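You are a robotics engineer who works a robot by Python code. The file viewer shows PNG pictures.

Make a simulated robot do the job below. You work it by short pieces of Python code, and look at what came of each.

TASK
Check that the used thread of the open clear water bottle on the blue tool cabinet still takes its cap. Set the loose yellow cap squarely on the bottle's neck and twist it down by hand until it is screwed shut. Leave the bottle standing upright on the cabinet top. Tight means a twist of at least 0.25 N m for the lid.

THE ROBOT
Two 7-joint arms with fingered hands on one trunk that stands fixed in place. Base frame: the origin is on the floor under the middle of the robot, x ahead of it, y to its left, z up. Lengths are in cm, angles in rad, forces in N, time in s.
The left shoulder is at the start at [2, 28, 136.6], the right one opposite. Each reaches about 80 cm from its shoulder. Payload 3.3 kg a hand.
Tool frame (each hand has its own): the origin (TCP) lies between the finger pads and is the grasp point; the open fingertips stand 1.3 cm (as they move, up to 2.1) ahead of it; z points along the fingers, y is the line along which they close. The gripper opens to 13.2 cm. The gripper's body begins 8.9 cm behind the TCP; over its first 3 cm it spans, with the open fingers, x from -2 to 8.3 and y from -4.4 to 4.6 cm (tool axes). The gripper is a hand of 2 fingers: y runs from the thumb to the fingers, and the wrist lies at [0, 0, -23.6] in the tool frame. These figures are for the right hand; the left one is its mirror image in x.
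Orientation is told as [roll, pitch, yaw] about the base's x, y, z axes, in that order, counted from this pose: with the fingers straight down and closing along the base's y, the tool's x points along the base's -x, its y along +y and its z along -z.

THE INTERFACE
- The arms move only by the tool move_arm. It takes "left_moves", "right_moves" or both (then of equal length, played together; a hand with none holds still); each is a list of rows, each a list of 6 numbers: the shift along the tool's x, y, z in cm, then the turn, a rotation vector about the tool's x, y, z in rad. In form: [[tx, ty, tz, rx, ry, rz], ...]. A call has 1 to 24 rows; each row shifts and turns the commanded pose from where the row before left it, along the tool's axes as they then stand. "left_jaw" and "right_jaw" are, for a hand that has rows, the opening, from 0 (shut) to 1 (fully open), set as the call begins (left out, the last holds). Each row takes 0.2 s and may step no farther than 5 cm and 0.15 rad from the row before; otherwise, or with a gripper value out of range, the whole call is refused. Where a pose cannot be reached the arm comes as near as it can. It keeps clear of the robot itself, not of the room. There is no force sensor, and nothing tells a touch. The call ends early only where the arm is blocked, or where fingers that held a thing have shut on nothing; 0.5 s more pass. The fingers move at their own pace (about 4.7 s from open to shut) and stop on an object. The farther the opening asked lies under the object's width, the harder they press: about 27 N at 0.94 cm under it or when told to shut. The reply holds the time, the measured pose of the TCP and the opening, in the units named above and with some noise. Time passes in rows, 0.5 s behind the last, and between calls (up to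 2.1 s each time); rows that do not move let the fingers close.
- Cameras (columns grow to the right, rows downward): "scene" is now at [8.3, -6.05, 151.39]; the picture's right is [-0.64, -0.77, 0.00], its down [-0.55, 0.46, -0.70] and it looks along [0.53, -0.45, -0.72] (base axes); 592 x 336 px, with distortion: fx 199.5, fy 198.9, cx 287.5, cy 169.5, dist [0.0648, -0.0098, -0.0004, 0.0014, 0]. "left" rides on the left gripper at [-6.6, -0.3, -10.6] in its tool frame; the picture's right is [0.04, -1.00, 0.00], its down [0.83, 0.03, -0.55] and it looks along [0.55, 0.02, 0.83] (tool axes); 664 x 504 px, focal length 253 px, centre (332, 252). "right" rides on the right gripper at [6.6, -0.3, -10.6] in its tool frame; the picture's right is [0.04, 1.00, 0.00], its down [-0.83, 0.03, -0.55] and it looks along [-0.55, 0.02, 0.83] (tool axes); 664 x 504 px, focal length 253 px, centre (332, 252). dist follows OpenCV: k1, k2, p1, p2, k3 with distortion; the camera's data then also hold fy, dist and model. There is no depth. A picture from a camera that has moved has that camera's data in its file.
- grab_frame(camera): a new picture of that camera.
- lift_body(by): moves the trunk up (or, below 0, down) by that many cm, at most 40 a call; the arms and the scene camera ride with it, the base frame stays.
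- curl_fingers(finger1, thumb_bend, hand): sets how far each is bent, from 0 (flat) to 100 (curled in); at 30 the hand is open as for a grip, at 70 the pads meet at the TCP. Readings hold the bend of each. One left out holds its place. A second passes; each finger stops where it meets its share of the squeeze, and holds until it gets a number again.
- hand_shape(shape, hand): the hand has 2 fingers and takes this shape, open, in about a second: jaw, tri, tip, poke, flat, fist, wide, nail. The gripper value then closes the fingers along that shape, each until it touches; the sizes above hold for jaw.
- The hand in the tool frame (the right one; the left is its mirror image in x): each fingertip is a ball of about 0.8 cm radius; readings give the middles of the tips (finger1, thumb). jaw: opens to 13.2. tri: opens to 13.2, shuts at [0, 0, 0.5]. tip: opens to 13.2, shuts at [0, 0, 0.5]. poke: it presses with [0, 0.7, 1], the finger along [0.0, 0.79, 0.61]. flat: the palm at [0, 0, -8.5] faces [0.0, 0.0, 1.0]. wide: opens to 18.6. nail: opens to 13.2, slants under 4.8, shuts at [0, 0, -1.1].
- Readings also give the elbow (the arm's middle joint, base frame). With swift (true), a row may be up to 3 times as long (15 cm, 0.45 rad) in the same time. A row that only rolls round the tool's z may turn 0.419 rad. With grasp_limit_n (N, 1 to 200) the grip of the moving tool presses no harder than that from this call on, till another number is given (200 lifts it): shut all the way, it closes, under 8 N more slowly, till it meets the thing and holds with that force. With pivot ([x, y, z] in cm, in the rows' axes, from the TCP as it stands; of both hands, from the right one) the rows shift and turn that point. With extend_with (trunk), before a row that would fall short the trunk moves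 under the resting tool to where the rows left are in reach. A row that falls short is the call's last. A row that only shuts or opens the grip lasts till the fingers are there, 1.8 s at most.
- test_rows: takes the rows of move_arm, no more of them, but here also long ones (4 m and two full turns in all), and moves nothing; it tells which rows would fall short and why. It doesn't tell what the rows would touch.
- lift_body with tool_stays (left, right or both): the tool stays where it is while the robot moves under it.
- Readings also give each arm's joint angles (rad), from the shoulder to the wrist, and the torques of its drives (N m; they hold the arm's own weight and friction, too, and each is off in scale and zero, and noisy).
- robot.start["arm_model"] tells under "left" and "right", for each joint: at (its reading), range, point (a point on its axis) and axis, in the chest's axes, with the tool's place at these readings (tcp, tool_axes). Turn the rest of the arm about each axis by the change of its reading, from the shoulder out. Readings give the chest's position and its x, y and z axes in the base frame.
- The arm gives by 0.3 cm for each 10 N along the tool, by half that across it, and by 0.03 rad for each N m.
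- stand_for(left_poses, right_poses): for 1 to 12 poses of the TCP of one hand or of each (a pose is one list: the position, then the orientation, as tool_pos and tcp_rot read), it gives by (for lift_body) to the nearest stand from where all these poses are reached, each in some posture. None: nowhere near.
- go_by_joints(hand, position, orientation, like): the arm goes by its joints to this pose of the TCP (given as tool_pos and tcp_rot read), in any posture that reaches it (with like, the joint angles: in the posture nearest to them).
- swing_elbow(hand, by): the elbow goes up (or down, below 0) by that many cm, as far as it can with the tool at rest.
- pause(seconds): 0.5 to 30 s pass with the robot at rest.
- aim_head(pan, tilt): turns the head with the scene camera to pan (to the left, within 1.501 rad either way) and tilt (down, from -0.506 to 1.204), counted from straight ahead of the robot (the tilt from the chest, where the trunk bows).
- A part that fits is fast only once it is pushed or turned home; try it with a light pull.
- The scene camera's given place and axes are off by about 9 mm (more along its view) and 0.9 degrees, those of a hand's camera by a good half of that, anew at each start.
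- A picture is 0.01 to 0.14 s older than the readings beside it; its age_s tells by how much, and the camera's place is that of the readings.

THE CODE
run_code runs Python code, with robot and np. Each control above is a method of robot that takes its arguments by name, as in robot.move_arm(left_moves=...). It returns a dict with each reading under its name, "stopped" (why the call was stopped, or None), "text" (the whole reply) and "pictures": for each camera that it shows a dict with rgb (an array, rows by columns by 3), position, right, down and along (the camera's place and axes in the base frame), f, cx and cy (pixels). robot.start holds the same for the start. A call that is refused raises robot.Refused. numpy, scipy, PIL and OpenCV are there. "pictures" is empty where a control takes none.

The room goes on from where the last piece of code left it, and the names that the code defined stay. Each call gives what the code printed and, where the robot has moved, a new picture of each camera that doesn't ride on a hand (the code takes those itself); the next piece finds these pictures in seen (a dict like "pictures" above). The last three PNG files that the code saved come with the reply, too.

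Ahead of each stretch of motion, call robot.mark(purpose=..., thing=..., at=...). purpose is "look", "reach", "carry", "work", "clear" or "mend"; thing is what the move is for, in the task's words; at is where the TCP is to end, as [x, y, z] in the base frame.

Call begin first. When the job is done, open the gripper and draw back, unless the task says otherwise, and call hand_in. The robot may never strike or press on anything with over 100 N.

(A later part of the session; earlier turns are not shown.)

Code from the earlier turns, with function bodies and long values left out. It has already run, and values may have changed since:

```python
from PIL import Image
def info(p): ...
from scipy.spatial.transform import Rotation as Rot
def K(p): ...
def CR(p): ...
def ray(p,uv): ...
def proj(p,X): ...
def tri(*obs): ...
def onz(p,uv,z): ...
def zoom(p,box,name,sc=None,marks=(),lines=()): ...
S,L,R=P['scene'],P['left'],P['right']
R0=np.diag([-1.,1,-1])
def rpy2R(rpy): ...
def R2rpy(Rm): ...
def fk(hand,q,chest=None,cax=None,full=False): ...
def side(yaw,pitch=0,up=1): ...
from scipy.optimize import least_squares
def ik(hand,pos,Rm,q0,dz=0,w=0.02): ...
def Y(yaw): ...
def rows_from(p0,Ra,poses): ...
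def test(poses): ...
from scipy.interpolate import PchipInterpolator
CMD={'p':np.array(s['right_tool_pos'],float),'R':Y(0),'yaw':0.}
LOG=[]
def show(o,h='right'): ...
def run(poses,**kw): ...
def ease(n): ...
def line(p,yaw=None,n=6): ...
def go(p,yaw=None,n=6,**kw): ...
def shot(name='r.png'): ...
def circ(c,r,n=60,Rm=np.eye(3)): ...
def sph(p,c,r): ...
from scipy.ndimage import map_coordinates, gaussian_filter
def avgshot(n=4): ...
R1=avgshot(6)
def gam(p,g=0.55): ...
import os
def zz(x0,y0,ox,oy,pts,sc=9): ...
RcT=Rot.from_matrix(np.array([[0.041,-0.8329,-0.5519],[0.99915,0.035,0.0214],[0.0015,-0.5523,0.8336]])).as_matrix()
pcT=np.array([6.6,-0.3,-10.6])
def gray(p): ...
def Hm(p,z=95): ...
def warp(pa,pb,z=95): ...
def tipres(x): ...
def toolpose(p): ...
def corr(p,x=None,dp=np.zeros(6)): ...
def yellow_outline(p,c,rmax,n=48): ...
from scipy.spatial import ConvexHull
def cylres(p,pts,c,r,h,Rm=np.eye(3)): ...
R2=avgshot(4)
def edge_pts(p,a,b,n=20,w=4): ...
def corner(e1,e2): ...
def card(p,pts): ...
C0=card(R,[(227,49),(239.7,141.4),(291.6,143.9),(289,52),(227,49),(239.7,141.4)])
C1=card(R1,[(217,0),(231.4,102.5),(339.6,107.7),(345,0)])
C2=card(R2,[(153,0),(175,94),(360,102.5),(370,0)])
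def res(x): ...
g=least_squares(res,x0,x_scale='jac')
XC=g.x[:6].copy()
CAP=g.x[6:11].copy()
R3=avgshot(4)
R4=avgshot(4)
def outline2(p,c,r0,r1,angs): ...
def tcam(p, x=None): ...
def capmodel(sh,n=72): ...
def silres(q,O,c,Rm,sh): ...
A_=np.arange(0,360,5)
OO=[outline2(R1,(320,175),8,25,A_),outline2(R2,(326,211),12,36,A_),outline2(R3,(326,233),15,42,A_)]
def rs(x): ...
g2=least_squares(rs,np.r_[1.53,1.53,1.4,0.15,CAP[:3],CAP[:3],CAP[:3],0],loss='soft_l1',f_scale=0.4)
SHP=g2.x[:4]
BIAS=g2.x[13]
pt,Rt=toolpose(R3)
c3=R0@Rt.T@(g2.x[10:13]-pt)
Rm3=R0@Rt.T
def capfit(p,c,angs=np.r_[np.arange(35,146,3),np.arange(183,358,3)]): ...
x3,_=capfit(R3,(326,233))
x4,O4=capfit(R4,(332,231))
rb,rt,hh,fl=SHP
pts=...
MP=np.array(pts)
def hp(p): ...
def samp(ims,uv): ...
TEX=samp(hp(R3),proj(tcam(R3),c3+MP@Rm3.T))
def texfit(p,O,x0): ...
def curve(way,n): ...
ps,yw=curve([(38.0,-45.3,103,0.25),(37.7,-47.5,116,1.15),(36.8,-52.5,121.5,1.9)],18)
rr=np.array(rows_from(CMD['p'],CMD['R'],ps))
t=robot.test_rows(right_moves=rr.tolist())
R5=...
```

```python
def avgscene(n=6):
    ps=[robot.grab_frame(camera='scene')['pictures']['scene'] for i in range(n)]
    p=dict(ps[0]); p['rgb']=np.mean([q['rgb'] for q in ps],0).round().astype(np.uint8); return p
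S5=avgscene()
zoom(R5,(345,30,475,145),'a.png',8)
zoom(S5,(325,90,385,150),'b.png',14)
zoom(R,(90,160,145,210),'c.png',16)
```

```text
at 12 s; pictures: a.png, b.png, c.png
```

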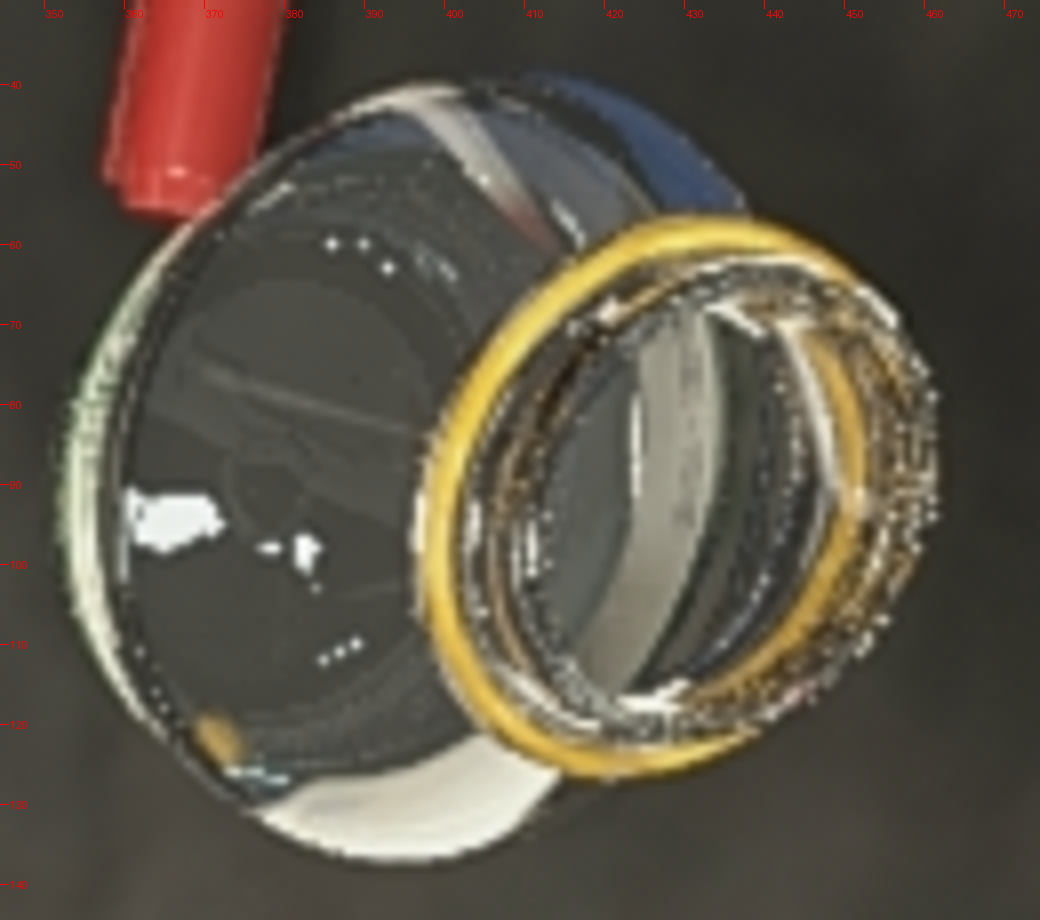

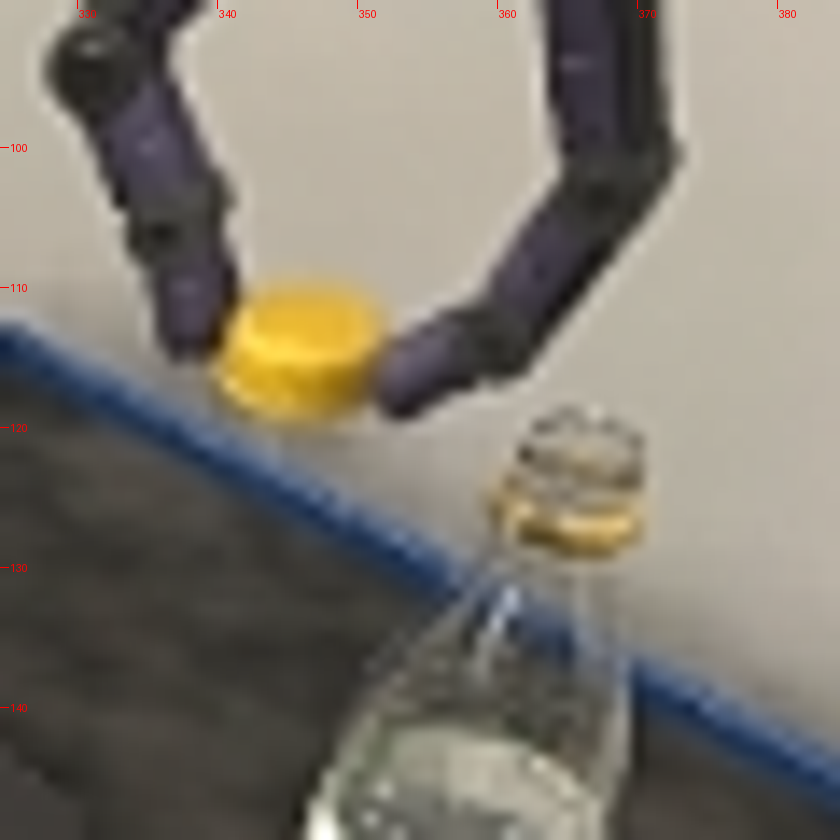

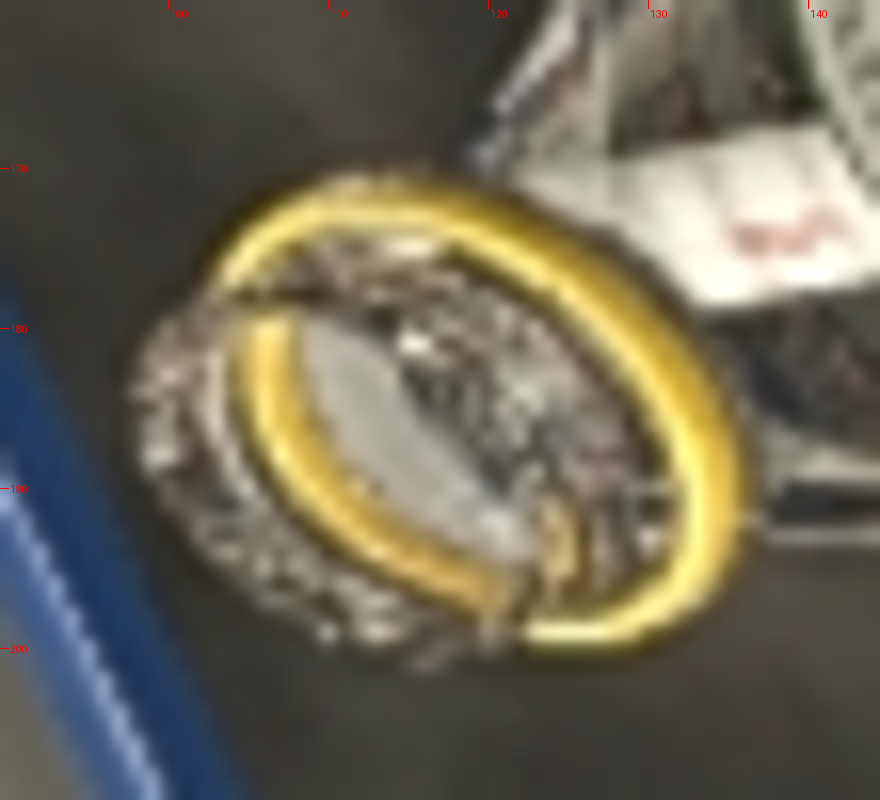

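```python
def outline3(p,c,r0,r1,angs):
    im=p['rgb'].astype(float); Yl=(im[...,0]+im[...,1])/2-im[...,2]; pts=[]
    for a in np.radians(angs):
        rr=np.arange(r0,r1,0.1); v=map_coordinates(Yl,[c[1]+rr*np.sin(a),c[0]+rr*np.cos(a)],order=1)
        w=np.where(v>55)[0]
        if len(w)==0: continue
        idx=w[-1]; fg=v[max(idx-22,0):idx+1].max(); i=np.where(v[:idx+15]>(8+fg)/2)[0][-1]
        pts.append((c[0]+rr[i]*np.cos(a),c[1]+rr[i]*np.sin(a)))
    return np.array(pts)
G0=outline3(R,(119.5,185),8,24,np.r_[np.arange(-145,70,6)])
G5=outline3(R5,(427,91.5),20,44,np.arange(75,300,5))
C5=[corner(edge_pts(R5,(362,157),(441,190),w=3),edge_pts(R5,(362,157),(345,195),w=3)),corner(edge_pts(R5,(362,157),(441,190),w=3),edge_pts(R5,(441,190),(416,230),w=3))]; print(C5)
C3=None
VIEWS=[dict(p=R,card=dict(enumerate(C0)),ring=G0),dict(p=R1,card=dict(enumerate(C1)),cap=OO[0]),dict(p=R2,card=dict(enumerate(C2)),cap=OO[1]),dict(p=R3,cap=OO[2]),dict(p=R5,card={0:C5[0],3:C5[1]},ring=G5)]
def ringres(q,O,c,r,h=0.3):
    E=ConvexHull(proj(q,np.vstack([circ(c,r,72),circ(np.array(c)-[0,0,h],r,72)]))).equations; return (O@E[:,:2].T+E[:,2]).max(1)
def BA():
    n=len(VIEWS)
    def res(x):
        xc=x[:6];cb=x[6:9];ks=x[9];rg=x[10:14];cs=x[14:22].reshape(4,2);dps=x[22:].reshape(n,6)
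        out=[tipres(xc)/0.05,xc[:3]/0.35,xc[3:]/0.006,(dps[:,:3]/0.06).ravel(),(dps[:,3:]/0.001).ravel()]
        for v,dp in zip(VIEWS,dps):
            q=corr(v['p'],xc,dp)
            if 'cap' in v: out.append((silres(q,v['cap'],cb,np.eye(3),SHP*ks)-BIAS)/0.6)
            if 'ring' in v: out.append((ringres(q,v['ring'],rg[:3],rg[3])-0.3)/0.8)
            for k,uv in v.get('card',{}).items(): out.append((proj(q,np.r_[cs[k],cb[2]+0.03])[0]-uv)/0.3)
        return np.concatenate(out)
    x0=np.r_[XC,CAP[:3],1,34,-60.5,115.8,1.55,g.x[12:20],np.zeros(6*n)]
    b=least_squares(res,x0,x_scale='jac',loss='soft_l1'); sd=np.sqrt(np.diag(np.linalg.inv(b.jac.T@b.jac)))
    np.set_printoptions(suppress=True)
    print('xc',b.x[:6].round(3),'cap',b.x[6:10].round(3),'ring',b.x[10:14].round(3),sd[10:14].round(3),'cost',b.cost); print(b.x[22:].reshape(n,6).round(3)); return b
b=BA(); RG=b.x[10:14]
for nm,i,box,sc in (('a.png',4,(385,45,475,135),10),('b.png',0,(90,160,145,210),16)):
    v=VIEWS[i];q=corr(v['p'],b.x[:6],b.x[22+6*i:28+6*i])
    zoom(v['p'],box,nm,sc,marks=v['ring'],lines=[proj(q,circ(RG[:3],RG[3])),proj(q,circ(RG[:3]+[0,0,1.3],1.25))])
```

```text
[array([361.87534365, 155.80993166]), array([441.52894798, 188.70634135])]
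xc [-0.282  0.384  0.186  0.005 -0.008  0.001] cap [ 37.919 -44.959  95.717   1.004] ring [ 33.739 -60.098 115.717   1.606] [0.051 0.053 0.08  0.011] cost 13.36083288986109
[[ 0.007 -0.006  0.    -0.     0.     0.   ]
 [-0.019  0.002  0.008 -0.     0.    -0.   ]
 [ 0.001  0.021 -0.02   0.    -0.     0.   ]
 [ 0.031 -0.023  0.002  0.    -0.    -0.   ]
 [-0.018  0.005  0.009  0.    -0.    -0.   ]]
at 12 s; pictures: a.png, b.png
```

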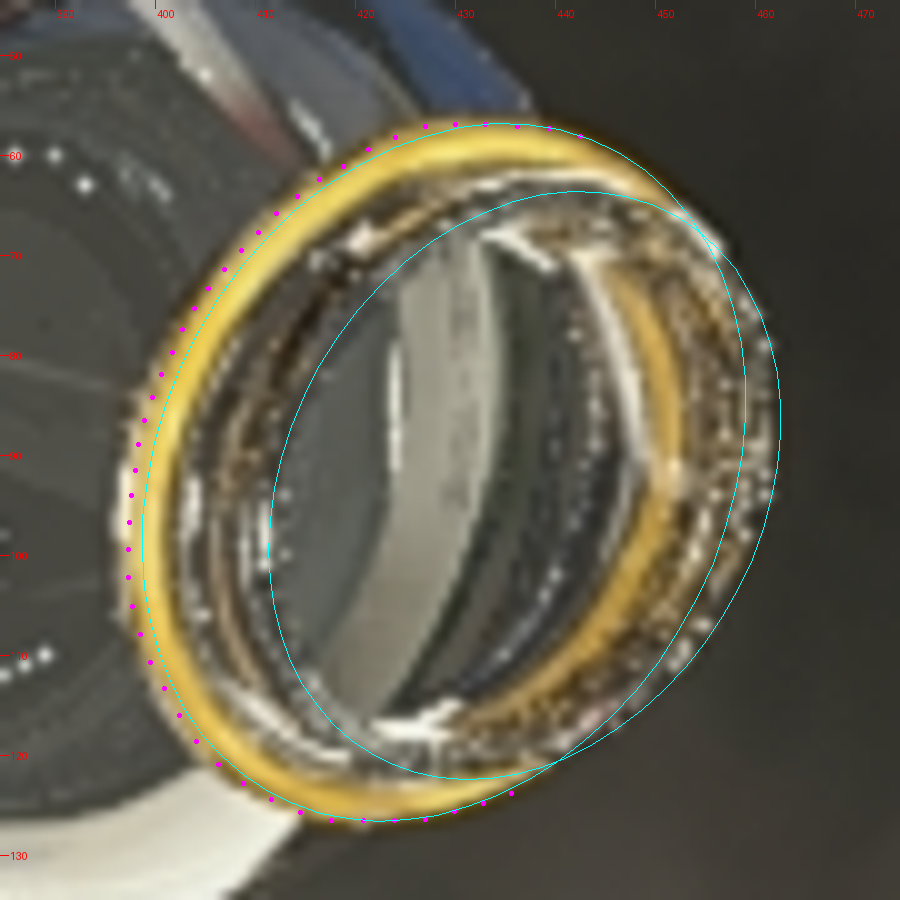

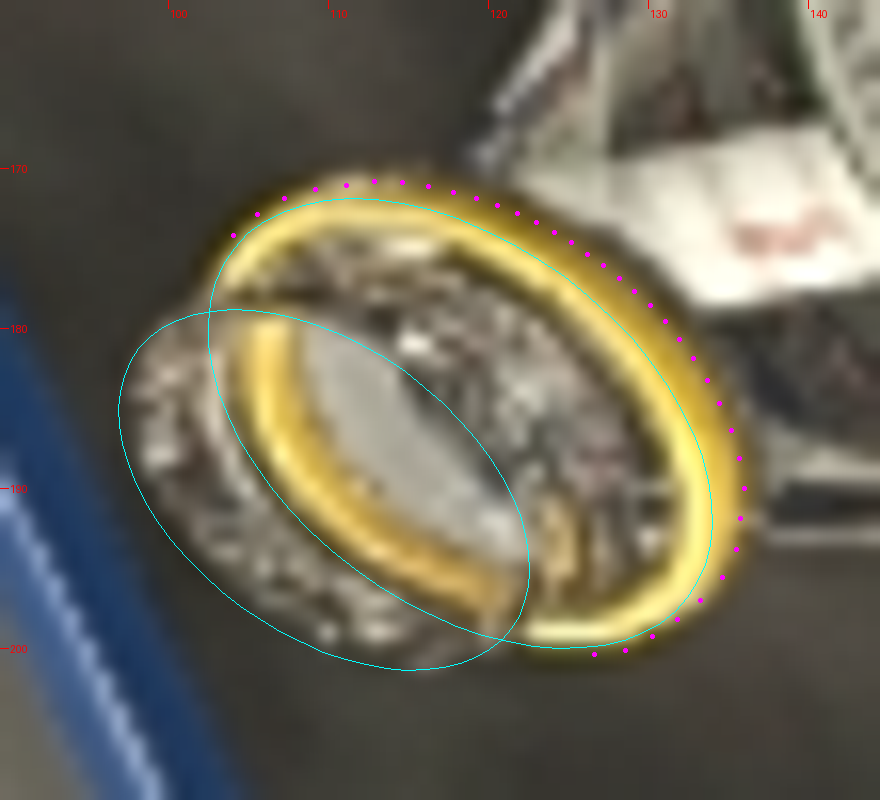

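```python
XC=b.x[:6].copy()
robot.mark(purpose='carry',thing='yellow cap',at=[33.6,-59.9,117.6])
ps,yw=curve([(34.6,-58.0,121.2,2.7),(33.6,-59.86,120.3,3.05)],11)
rr=np.array(rows_from(CMD['p'],CMD['R'],ps)); print(np.linalg.norm(rr[:,:3],axis=1).max(),np.linalg.norm(rr[:,3:],axis=1).max())
t=robot.test_rows(right_moves=rr.tolist()); print(t['text'])
if 'every row is in reach' in t['text']:
    o=run(ps); CMD['yaw']=yw
    R6=avgshot(6); print(toolpose(R6)[0],R2rpy(toolpose(R6)[1])); Image.fromarray(R6['rgb']).save('r.png')
    x6,O6=capfit(R6,(331,231))
    q=corr(R6)
    zoom(R6,(280,160,385,275),'a.png',9,marks=O6,lines=[proj(q,circ(RG[:3],RG[3]))])
    S6=avgscene(); zoom(S6,(335,90,395,150),'b.png',14)
```

```text
0.9674433912138557 0.1356498873027797
every row is in reach
right fingertips at the last pose, as now bent (base frame): [[33.4, -62.0, 120.1], [33.7, -57.8, 120.1]]
t 14.3 stopped None
   tool_pos [33.69, -59.9, 120.48]
   tcp_rot [-0.003, -0.002, 3.048]
   width 2.79
   fingertips [[-0.04, 2.22, 0.58], [-0.07, -2.0, 0.43]]
   joint angles [-0.443, 2.435, -0.202, 1.401, -0.862, 0.873, -2.759]
   joint torques [8.76, 8.64, 1.65, -3.98, 0.07, 0.05, 0.03]
   elbow [13.82, -47.4, 154.73]
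   chest [0.42, -0.38, 136.36]  cmd [ 33.6  -59.86 120.3 ] [0.   0.   3.05]
[ 33.5423988  -59.79847728 120.33477983] [ 0.00054034 -0.00069903  3.04975414]
sil base [-0.23  0.15 -1.37] tilt deg [0.5 4.3] rms 1.21
at 14 s; pictures: scene, r.png, a.png, b.png
```

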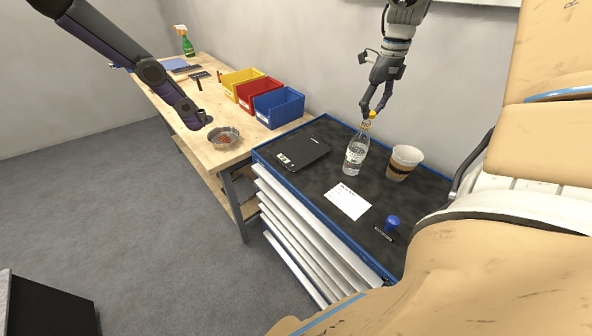

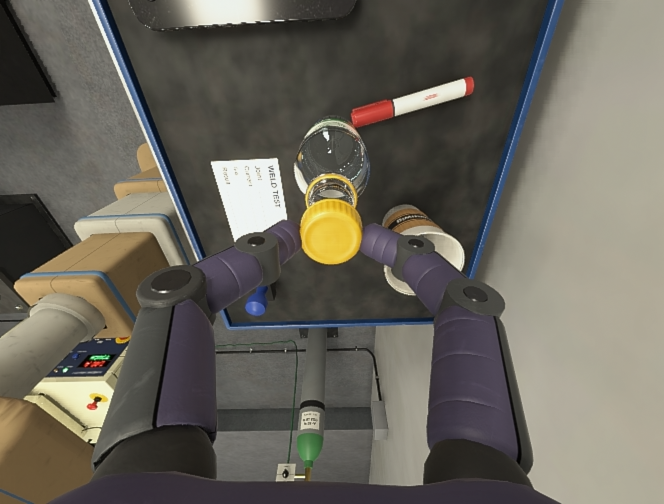

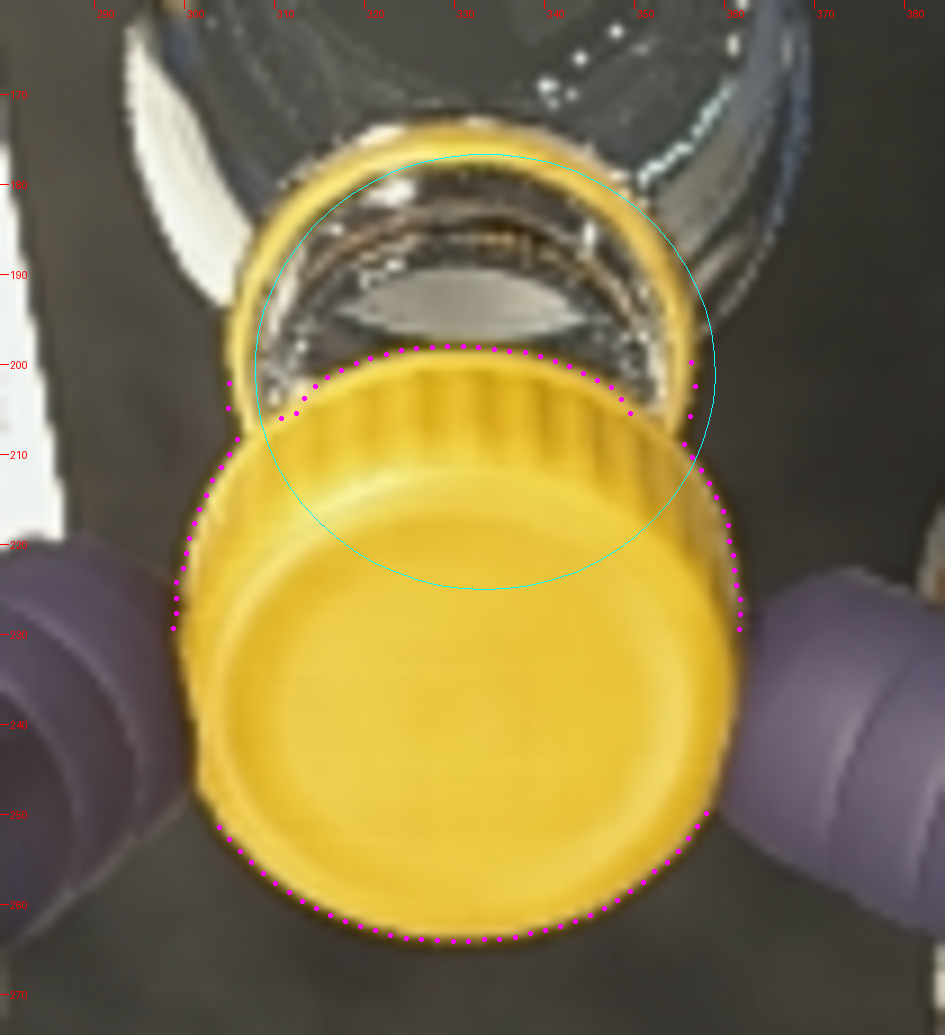

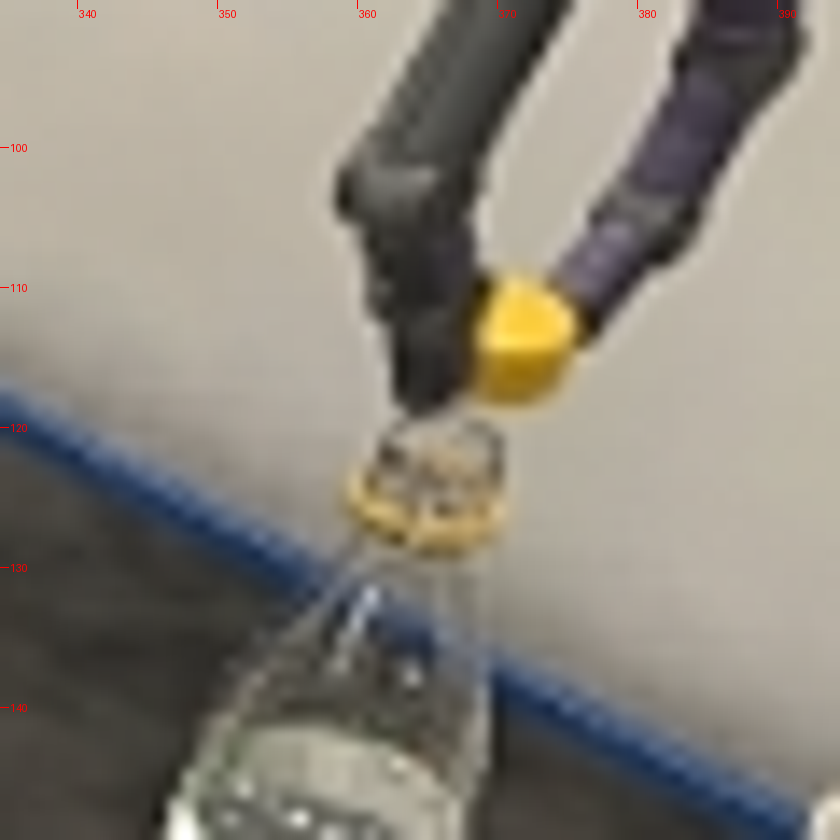

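```python
G6=outline3(R6,(330.5,198),14,33,np.arange(170,372,5))
C6=[corner(edge_pts(R6,(211,161),(277,158),w=3),edge_pts(R6,(277,158),(287,218),w=3)),corner(edge_pts(R6,(211,161),(277,158),w=3),edge_pts(R6,(211,161),(233,238),w=3))]; print(C6)
VIEWS.append(dict(p=R6,card={0:C6[0],1:C6[1]},ring=G6))
b=BA(); RG=b.x[10:14].copy(); XC=b.x[:6].copy()
dp=b.x[-6:]; pt,Rt=toolpose(R6); pt=pt+dp[:3]; Rt=Rot.from_rotvec(dp[3:]).as_matrix()@Rt
print('ring - tcp (base)',RG[:3]-pt,' in level tool frame',R0@Rt.T@(RG[:3]-pt))
angs=np.r_[np.arange(35,146,3),np.arange(183,220,3),np.arange(243,302,3),np.arange(321,358,3)]
x6,O6=capfit(R6,(331,231),angs); capfit(R3,(326,233),angs); capfit(R4,(332,231),angs)
q=tcam(R6)
for ty in (0,2,4,6):
    f=least_squares(lambda x:silres(q,O6,x[:3],Rot.from_rotvec([x[3],np.radians(ty),0]).as_matrix(),SHP)-BIAS,[0,0,-1.5,0]); print(ty,f.x.round(3),f.fun.std().round(3))
ims=[]
for p,x in ((R3,x3),(R6,x6),(R5,x6),(R4,x4)):
    q=tcam(p);Rm=Rot.from_rotvec([x[3],x[4],0]).as_matrix()
    zoom(p,(290,190,370,270),'t.png',7,lines=[proj(q,circ(x[:3]+Rm@[0,0,SHP[2]],1.25,Rm=Rm))[i:i+2] for i in range(0,59,3)],marks=proj(q,x[:3]+Rm@[0,0,SHP[2]])); ims.append(np.array(Image.open('t.png')))
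Image.fromarray(np.vstack([np.hstack(ims[:2]),np.hstack(ims[2:])])).save('a.png'); os.remove('t.png')
```

```text
[array([277.00928553, 157.74176927]), array([209.43997395, 160.98219861])]
xc [-0.301  0.386  0.197  0.006 -0.008 -0.   ] cap [ 37.931 -44.954  95.719   1.003] ring [ 33.766 -60.042 115.768   1.605] [0.047 0.058 0.076 0.01 ] cost 17.674698591662064
[[ 0.024  0.004  0.002 -0.     0.     0.   ]
 [-0.007  0.008  0.003  0.     0.    -0.   ]
 [ 0.008  0.024 -0.02   0.    -0.     0.   ]
 [ 0.036 -0.021  0.005  0.    -0.    -0.   ]
 [-0.008  0.051  0.01  -0.    -0.    -0.   ]
 [-0.072 -0.11  -0.001  0.     0.     0.   ]]
ring - tcp (base) [ 0.29555358 -0.13278861 -4.56544612]  in level tool frame [-0.31065338  0.10391593 -4.56519211]
sil base [-0.21  0.15 -1.39] tilt deg [0.9 3.9] rms 0.17
sil base [ 0.04 -0.06 -1.57] tilt deg [0.1 0.7] rms 0.11
sil base [-0.24  0.19 -1.26] tilt deg [-1.5  4.1] rms 0.2
0 [-0.164  0.156 -1.432  0.025] 0.221
2 [-0.188  0.156 -1.416  0.027] 0.188
4 [-0.216  0.152 -1.393  0.018] 0.171
6 [-0.248  0.152 -1.363  0.02 ] 0.2
at 14 s; pictures: a.png
```

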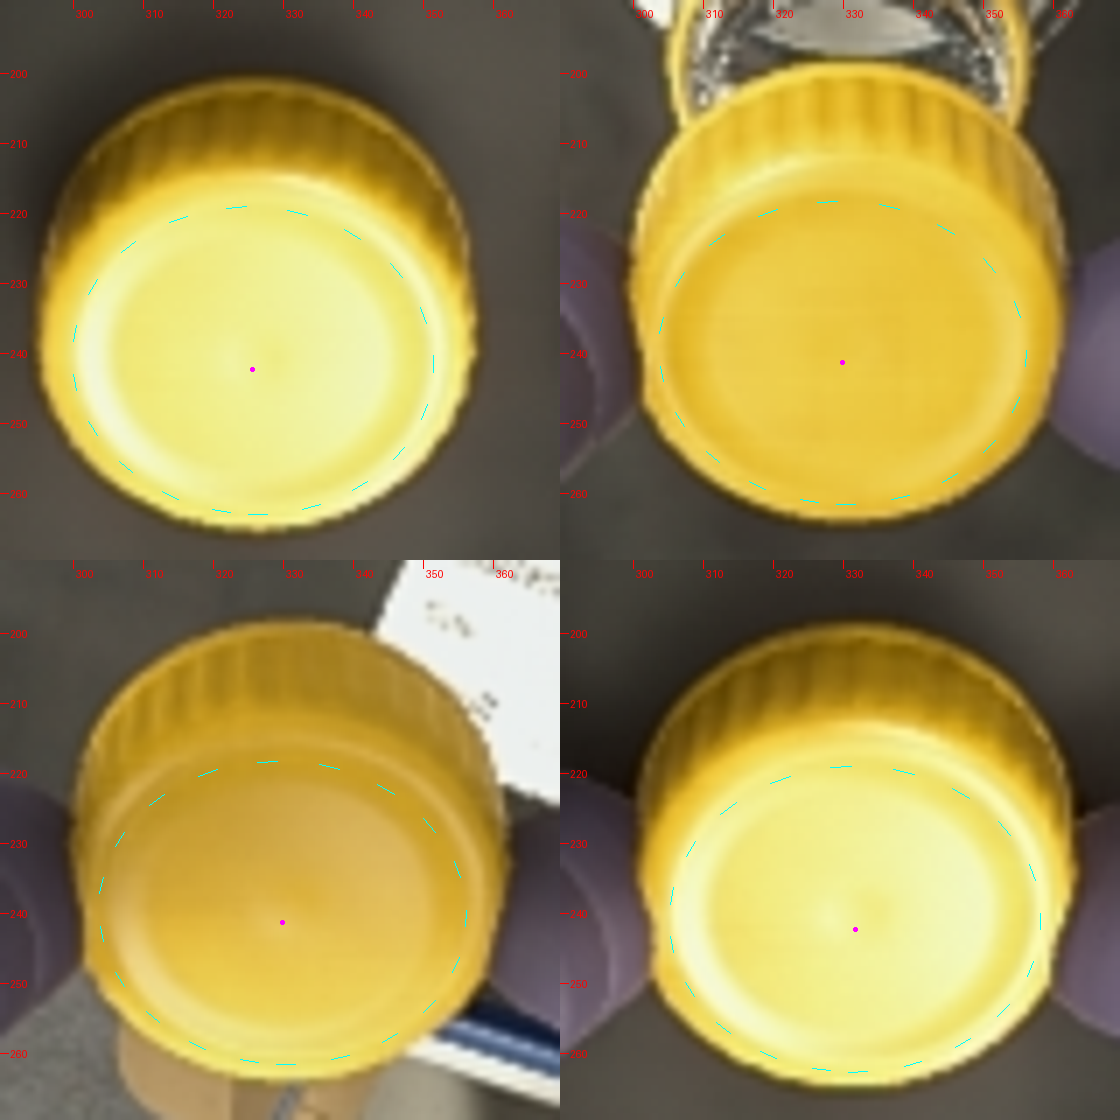

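```python
robot.mark(purpose='carry',thing='yellow cap',at=[33.7,-59.8,117.5])
ps,yw=curve([(33.72,-59.82,119.2,3.05),(33.73,-59.82,118.0,3.05)],6)
o=run(ps)
def look(ringc=None,rangs=None,name='a.png'):
    p=avgshot(5); print('cam-tcp',toolpose(p)[0].round(2),R2rpy(toolpose(p)[1]).round(4))
    x,O=capfit(p,(331,231),angs); q=corr(p)
    zoom(p,(260,110,405,280),name,6,lines=[proj(q,circ(RG[:3],RG[3]))[i:i+2] for i in range(0,59,3)])
    sc=avgscene(); zoom(sc,(325,90,405,185),'b.png',10)
    return p,sc
R7,S7=look()
```

```text
t 15.7 stopped None
   tool_pos [33.85, -59.65, 118.17]
   tcp_rot [-0.001, 0.0, 3.046]
   width 2.79
   fingertips [[-0.04, 2.22, 0.58], [-0.07, -2.0, 0.43]]
   joint angles [-0.471, 2.398, -0.183, 1.429, -0.836, 0.812, -2.726]
   joint torques [8.72, 8.24, 1.77, -3.69, -0.03, 0.13, 0.06]
   elbow [13.97, -48.22, 154.06]
   chest [0.42, -0.38, 136.36]  cmd [ 33.73 -59.82 118.  ] [0.   0.   3.05]
cam-tcp [ 33.6  -59.76 118.12] [-0.0004 -0.0008  3.0479]
sil base [-0.33  0.16 -1.24] tilt deg [ 0.8 -0.8] rms 2.26
at 16 s; pictures: scene, a.png, b.png
```

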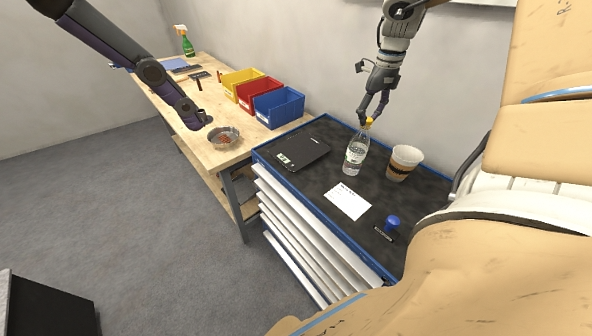

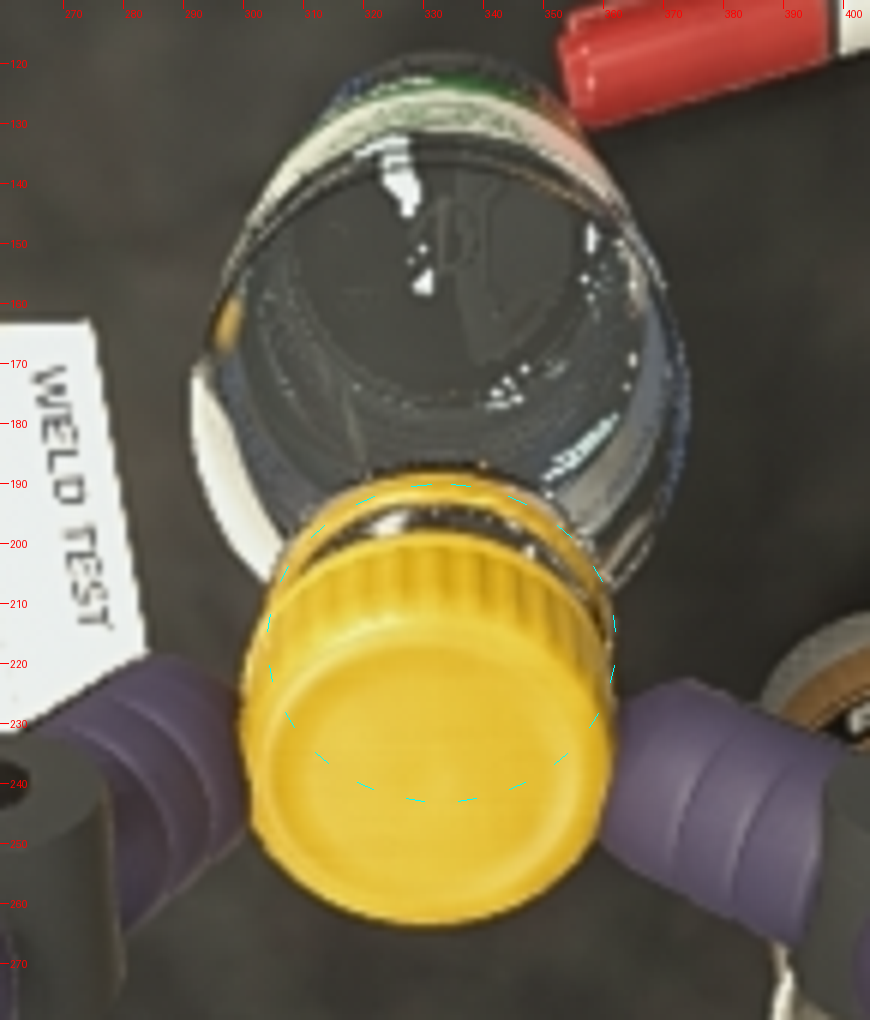

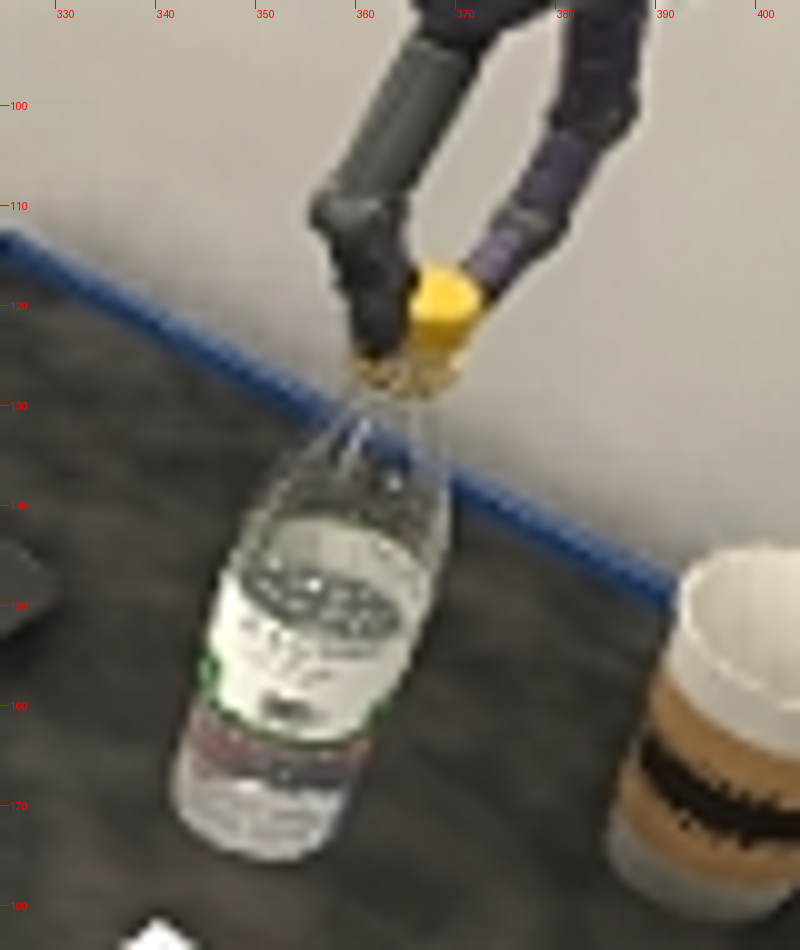

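```python
def jac(hand,q):
    q=np.array(q,float);p,Rm=fk(hand,q);J=np.zeros((6,7))
    for i in range(7):
        d=q.copy();d[i]+=1e-5;p2,R2_=fk(hand,d);J[:3,i]=(p2-p)/1e-5/100;J[3:,i]=Rot.from_matrix(R2_@np.linalg.inv(Rm)).as_rotvec()/1e-5
    return J
TB=np.array(LOG[-1][0]['right_joint torques']); print(jac('right',LOG[-1][0]['right_joint angles']).round(2))
def wrench(o):
    J=jac('right',o['right_joint angles']); dt=np.array(o['right_joint torques'])-TB
    W=1/np.array([.5,.5,.35,.35,.1,.1,.05]); A=J.T*W[:,None]
    reg=np.diag([1/6,1/6,1/60,1/0.2,1/0.2,1/3])
    w=np.linalg.lstsq(np.vstack([A,reg]),np.r_[dt*W,np.zeros(6)],rcond=None)[0]; print('   dtau',dt.round(2),'force on thing',w[:3].round(1),'moment',w[3:].round(2)); return w
robot.mark(purpose='carry',thing='yellow cap',at=[33.7,-59.9,117.4])
o=go([33.73,-59.91,117.2],n=4); wrench(o)
R8,S8=look()
```

```text
[[ 0.18  0.14  0.33 -0.2   0.22 -0.07 -0.  ]
 [ 0.   -0.02  0.27  0.26  0.07  0.22  0.  ]
 [ 0.31  0.28  0.11 -0.19  0.   -0.   -0.  ]
 [ 0.   -0.89  0.34  0.47  0.22  0.95  0.  ]
 [-1.   -0.   -0.68  0.72 -0.65  0.32 -0.  ]
 [-0.    0.46  0.66  0.51  0.73  0.   -1.  ]]
t 17.0 stopped None
   tool_pos [33.74, -59.94, 117.83]
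   tcp_rot [0.001, 0.001, 3.046]
   width 2.79
   fingertips [[0.04, 2.1, 0.43], [0.0, -1.89, 0.41]]
   joint angles [-0.483, 2.388, -0.182, 1.426, -0.826, 0.801, -2.724]
   joint torques [5.79, 6.42, 0.98, -2.87, 0.08, 0.22, 0.03]
   elbow [14.22, -48.26, 153.81]
   chest [0.42, -0.29, 136.53]  cmd [ 33.73 -59.91 117.2 ] [0.   0.   3.05]
   dtau [-2.93 -1.82 -0.79  0.82  0.11  0.09 -0.03] force on thing [ 0.5 -0.2 -7.2] moment [0.11 0.05 0.03]
cam-tcp [ 33.65 -59.83 117.67] [0.0028 0.0016 3.0475]
sil base [-0.62  0.12 -0.7 ] tilt deg [-0.  -6.5] rms 1.15
at 17 s; pictures: scene, a.png, b.png
```

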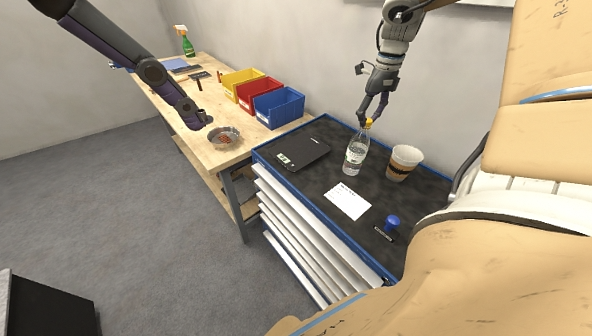

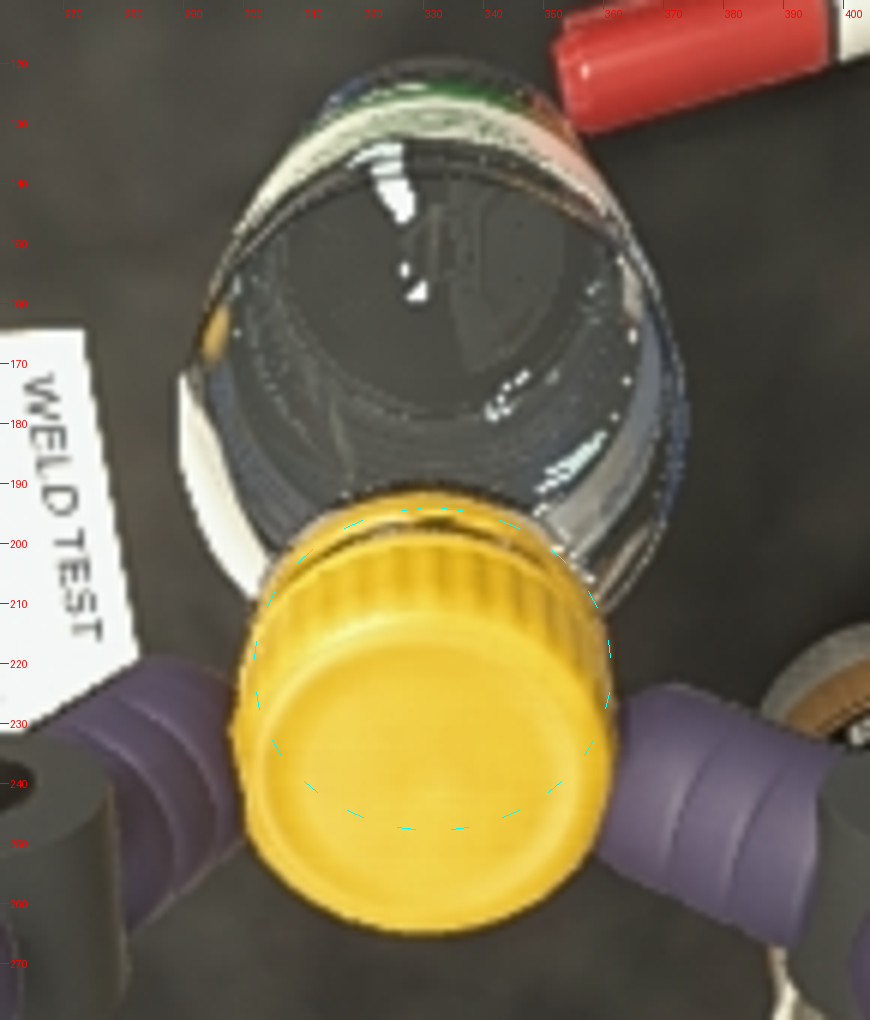

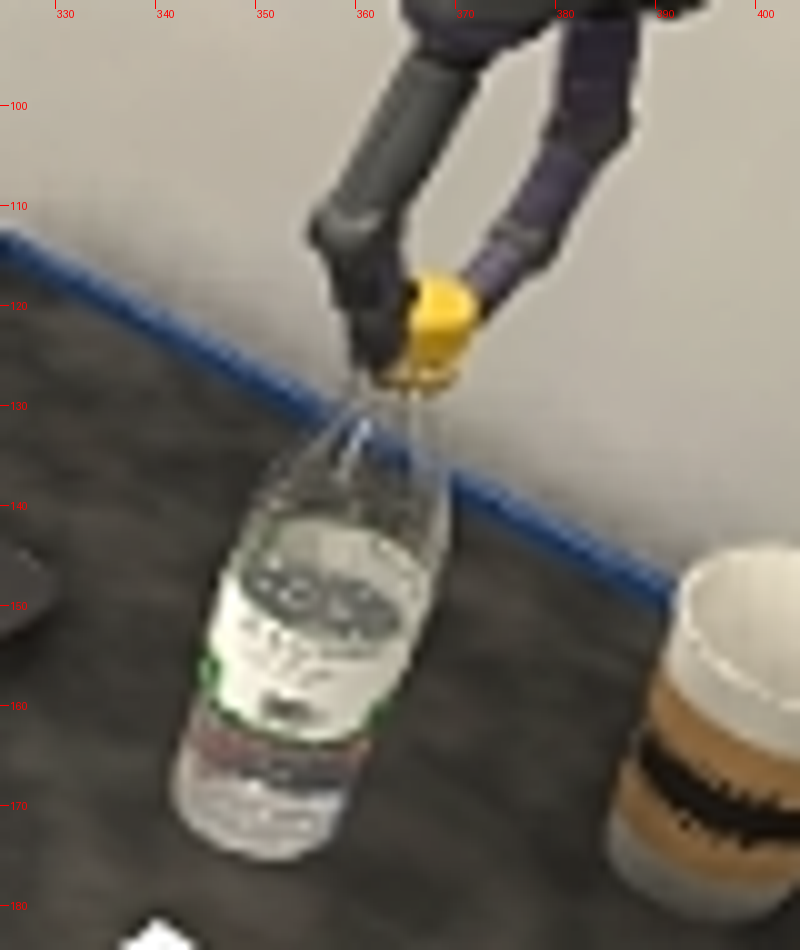

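```python
OFF=np.array([-0.17,0.13,0]); Rz=lambda a:Rot.from_rotvec([0,0,a]).as_matrix()
CEN=CMD['p']+Rz(CMD['yaw'])@OFF
def twist(da,dz,n,**kw):
    y0=CMD['yaw'];z0=CMD['p'][2];ps=[]
    for u in np.arange(1,n+1)/n:
        y=y0-da*u;p=CEN-Rz(y)@OFF;p[2]=z0+dz*u;ps.append((p,Y(y)))
    o=run(ps,**kw);CMD['yaw']=y0-da;wrench(o);return o
robot.mark(purpose='work',thing='yellow cap',at=[33.8,-60.0,117.4])
o=twist(1.95,-0.2,14)
R9,S9=look()
```

```text
t 20.3 stopped None
   tool_pos [34.15, -59.9, 117.61]
   tcp_rot [-0.006, -0.003, 1.1]
   width 2.84
   fingertips [[0.04, 2.1, 0.43], [0.0, -1.89, 0.41]]
   joint angles [-0.565, 2.213, 0.199, 1.292, -1.26, 0.634, -1.023]
   joint torques [5.87, 7.27, 2.14, -1.91, -0.11, 0.39, 0.11]
   elbow [14.17, -51.02, 150.19]
   chest [0.42, -0.34, 136.58]  cmd [ 34.08 -59.96 117.  ] [0.  0.  1.1]
   dtau [-2.85 -0.97  0.37  1.78 -0.08  0.26  0.05] force on thing [ 0.4  2.7 -6.2] moment [-0.29  0.14 -0.04]
cam-tcp [ 33.92 -59.86 117.52] [-0.0025 -0.0028  1.1019]
sil base [-0.61  0.13 -0.71] tilt deg [-0.3 -5.7] rms 1.2
at 20 s; pictures: scene, a.png, b.png
```

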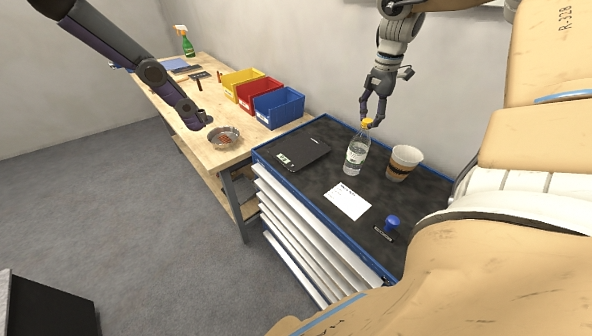

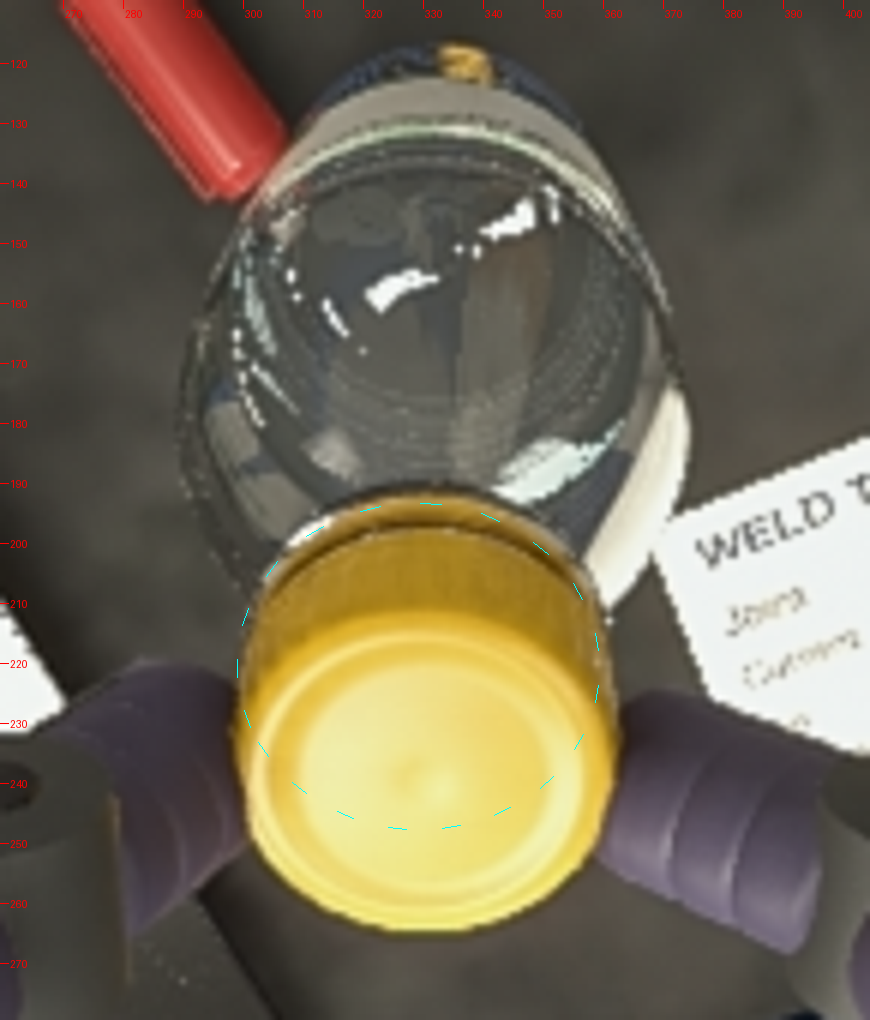

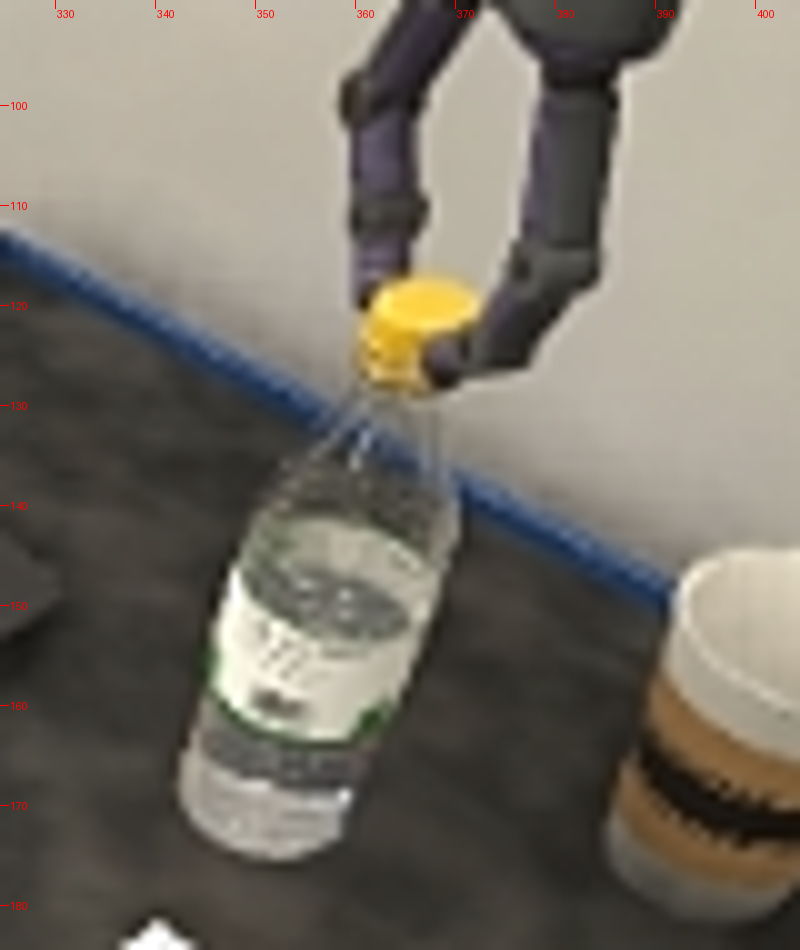

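```python
def twist(da,dz,n,shift=(0,0),lead=0.35,**kw):
    global CEN
    y0=CMD['yaw'];z0=CMD['p'][2];ps=[];sh=np.r_[shift,0]
    for u in np.arange(1,n+1)/n:
        w=min(1,u/lead); y=y0-da*u;p=CEN+sh*w-Rz(y)@OFF;p[2]=z0+dz*w-0.055*da*u;ps.append((p,Y(y)))
    o=run(ps,**kw);CMD['yaw']=y0-da;CEN=CEN+sh;wrench(o);return o
robot.mark(purpose='work',thing='yellow cap',at=[33.8,-60.2,117.3])
o=twist(1.95,-0.35,14,shift=(-0.2,-0.12),lead=0.2)
R10,S10=look()
```

```text
t 23.5 stopped None
   tool_pos [33.64, -60.45, 117.38]
   tcp_rot [0.003, -0.01, -0.846]
   width 2.89
   fingertips [[-0.04, 2.11, 0.23], [0.0, -1.89, 0.41]]
   joint angles [-0.557, 2.208, 0.176, 1.288, -1.25, 0.632, 0.915]
   joint torques [4.63, 5.17, 1.51, -0.36, -0.08, 0.6, 0.12]
   elbow [13.94, -50.95, 150.48]
   chest [0.37, -0.25, 136.5]  cmd [ 33.7  -60.39 116.54] [ 0.    0.   -0.85]
   dtau [-4.09 -3.07 -0.26  3.33 -0.05  0.47  0.06] force on thing [  0.4   3.8 -12.4] moment [-0.34  0.1  -0.05]
cam-tcp [ 33.65 -60.33 117.37] [ 0.0052 -0.0069 -0.8476]
sil base [-0.5   0.15 -0.76] tilt deg [ 0.1 -7.1] rms 0.79
at 23 s; pictures: scene, a.png, b.png
```

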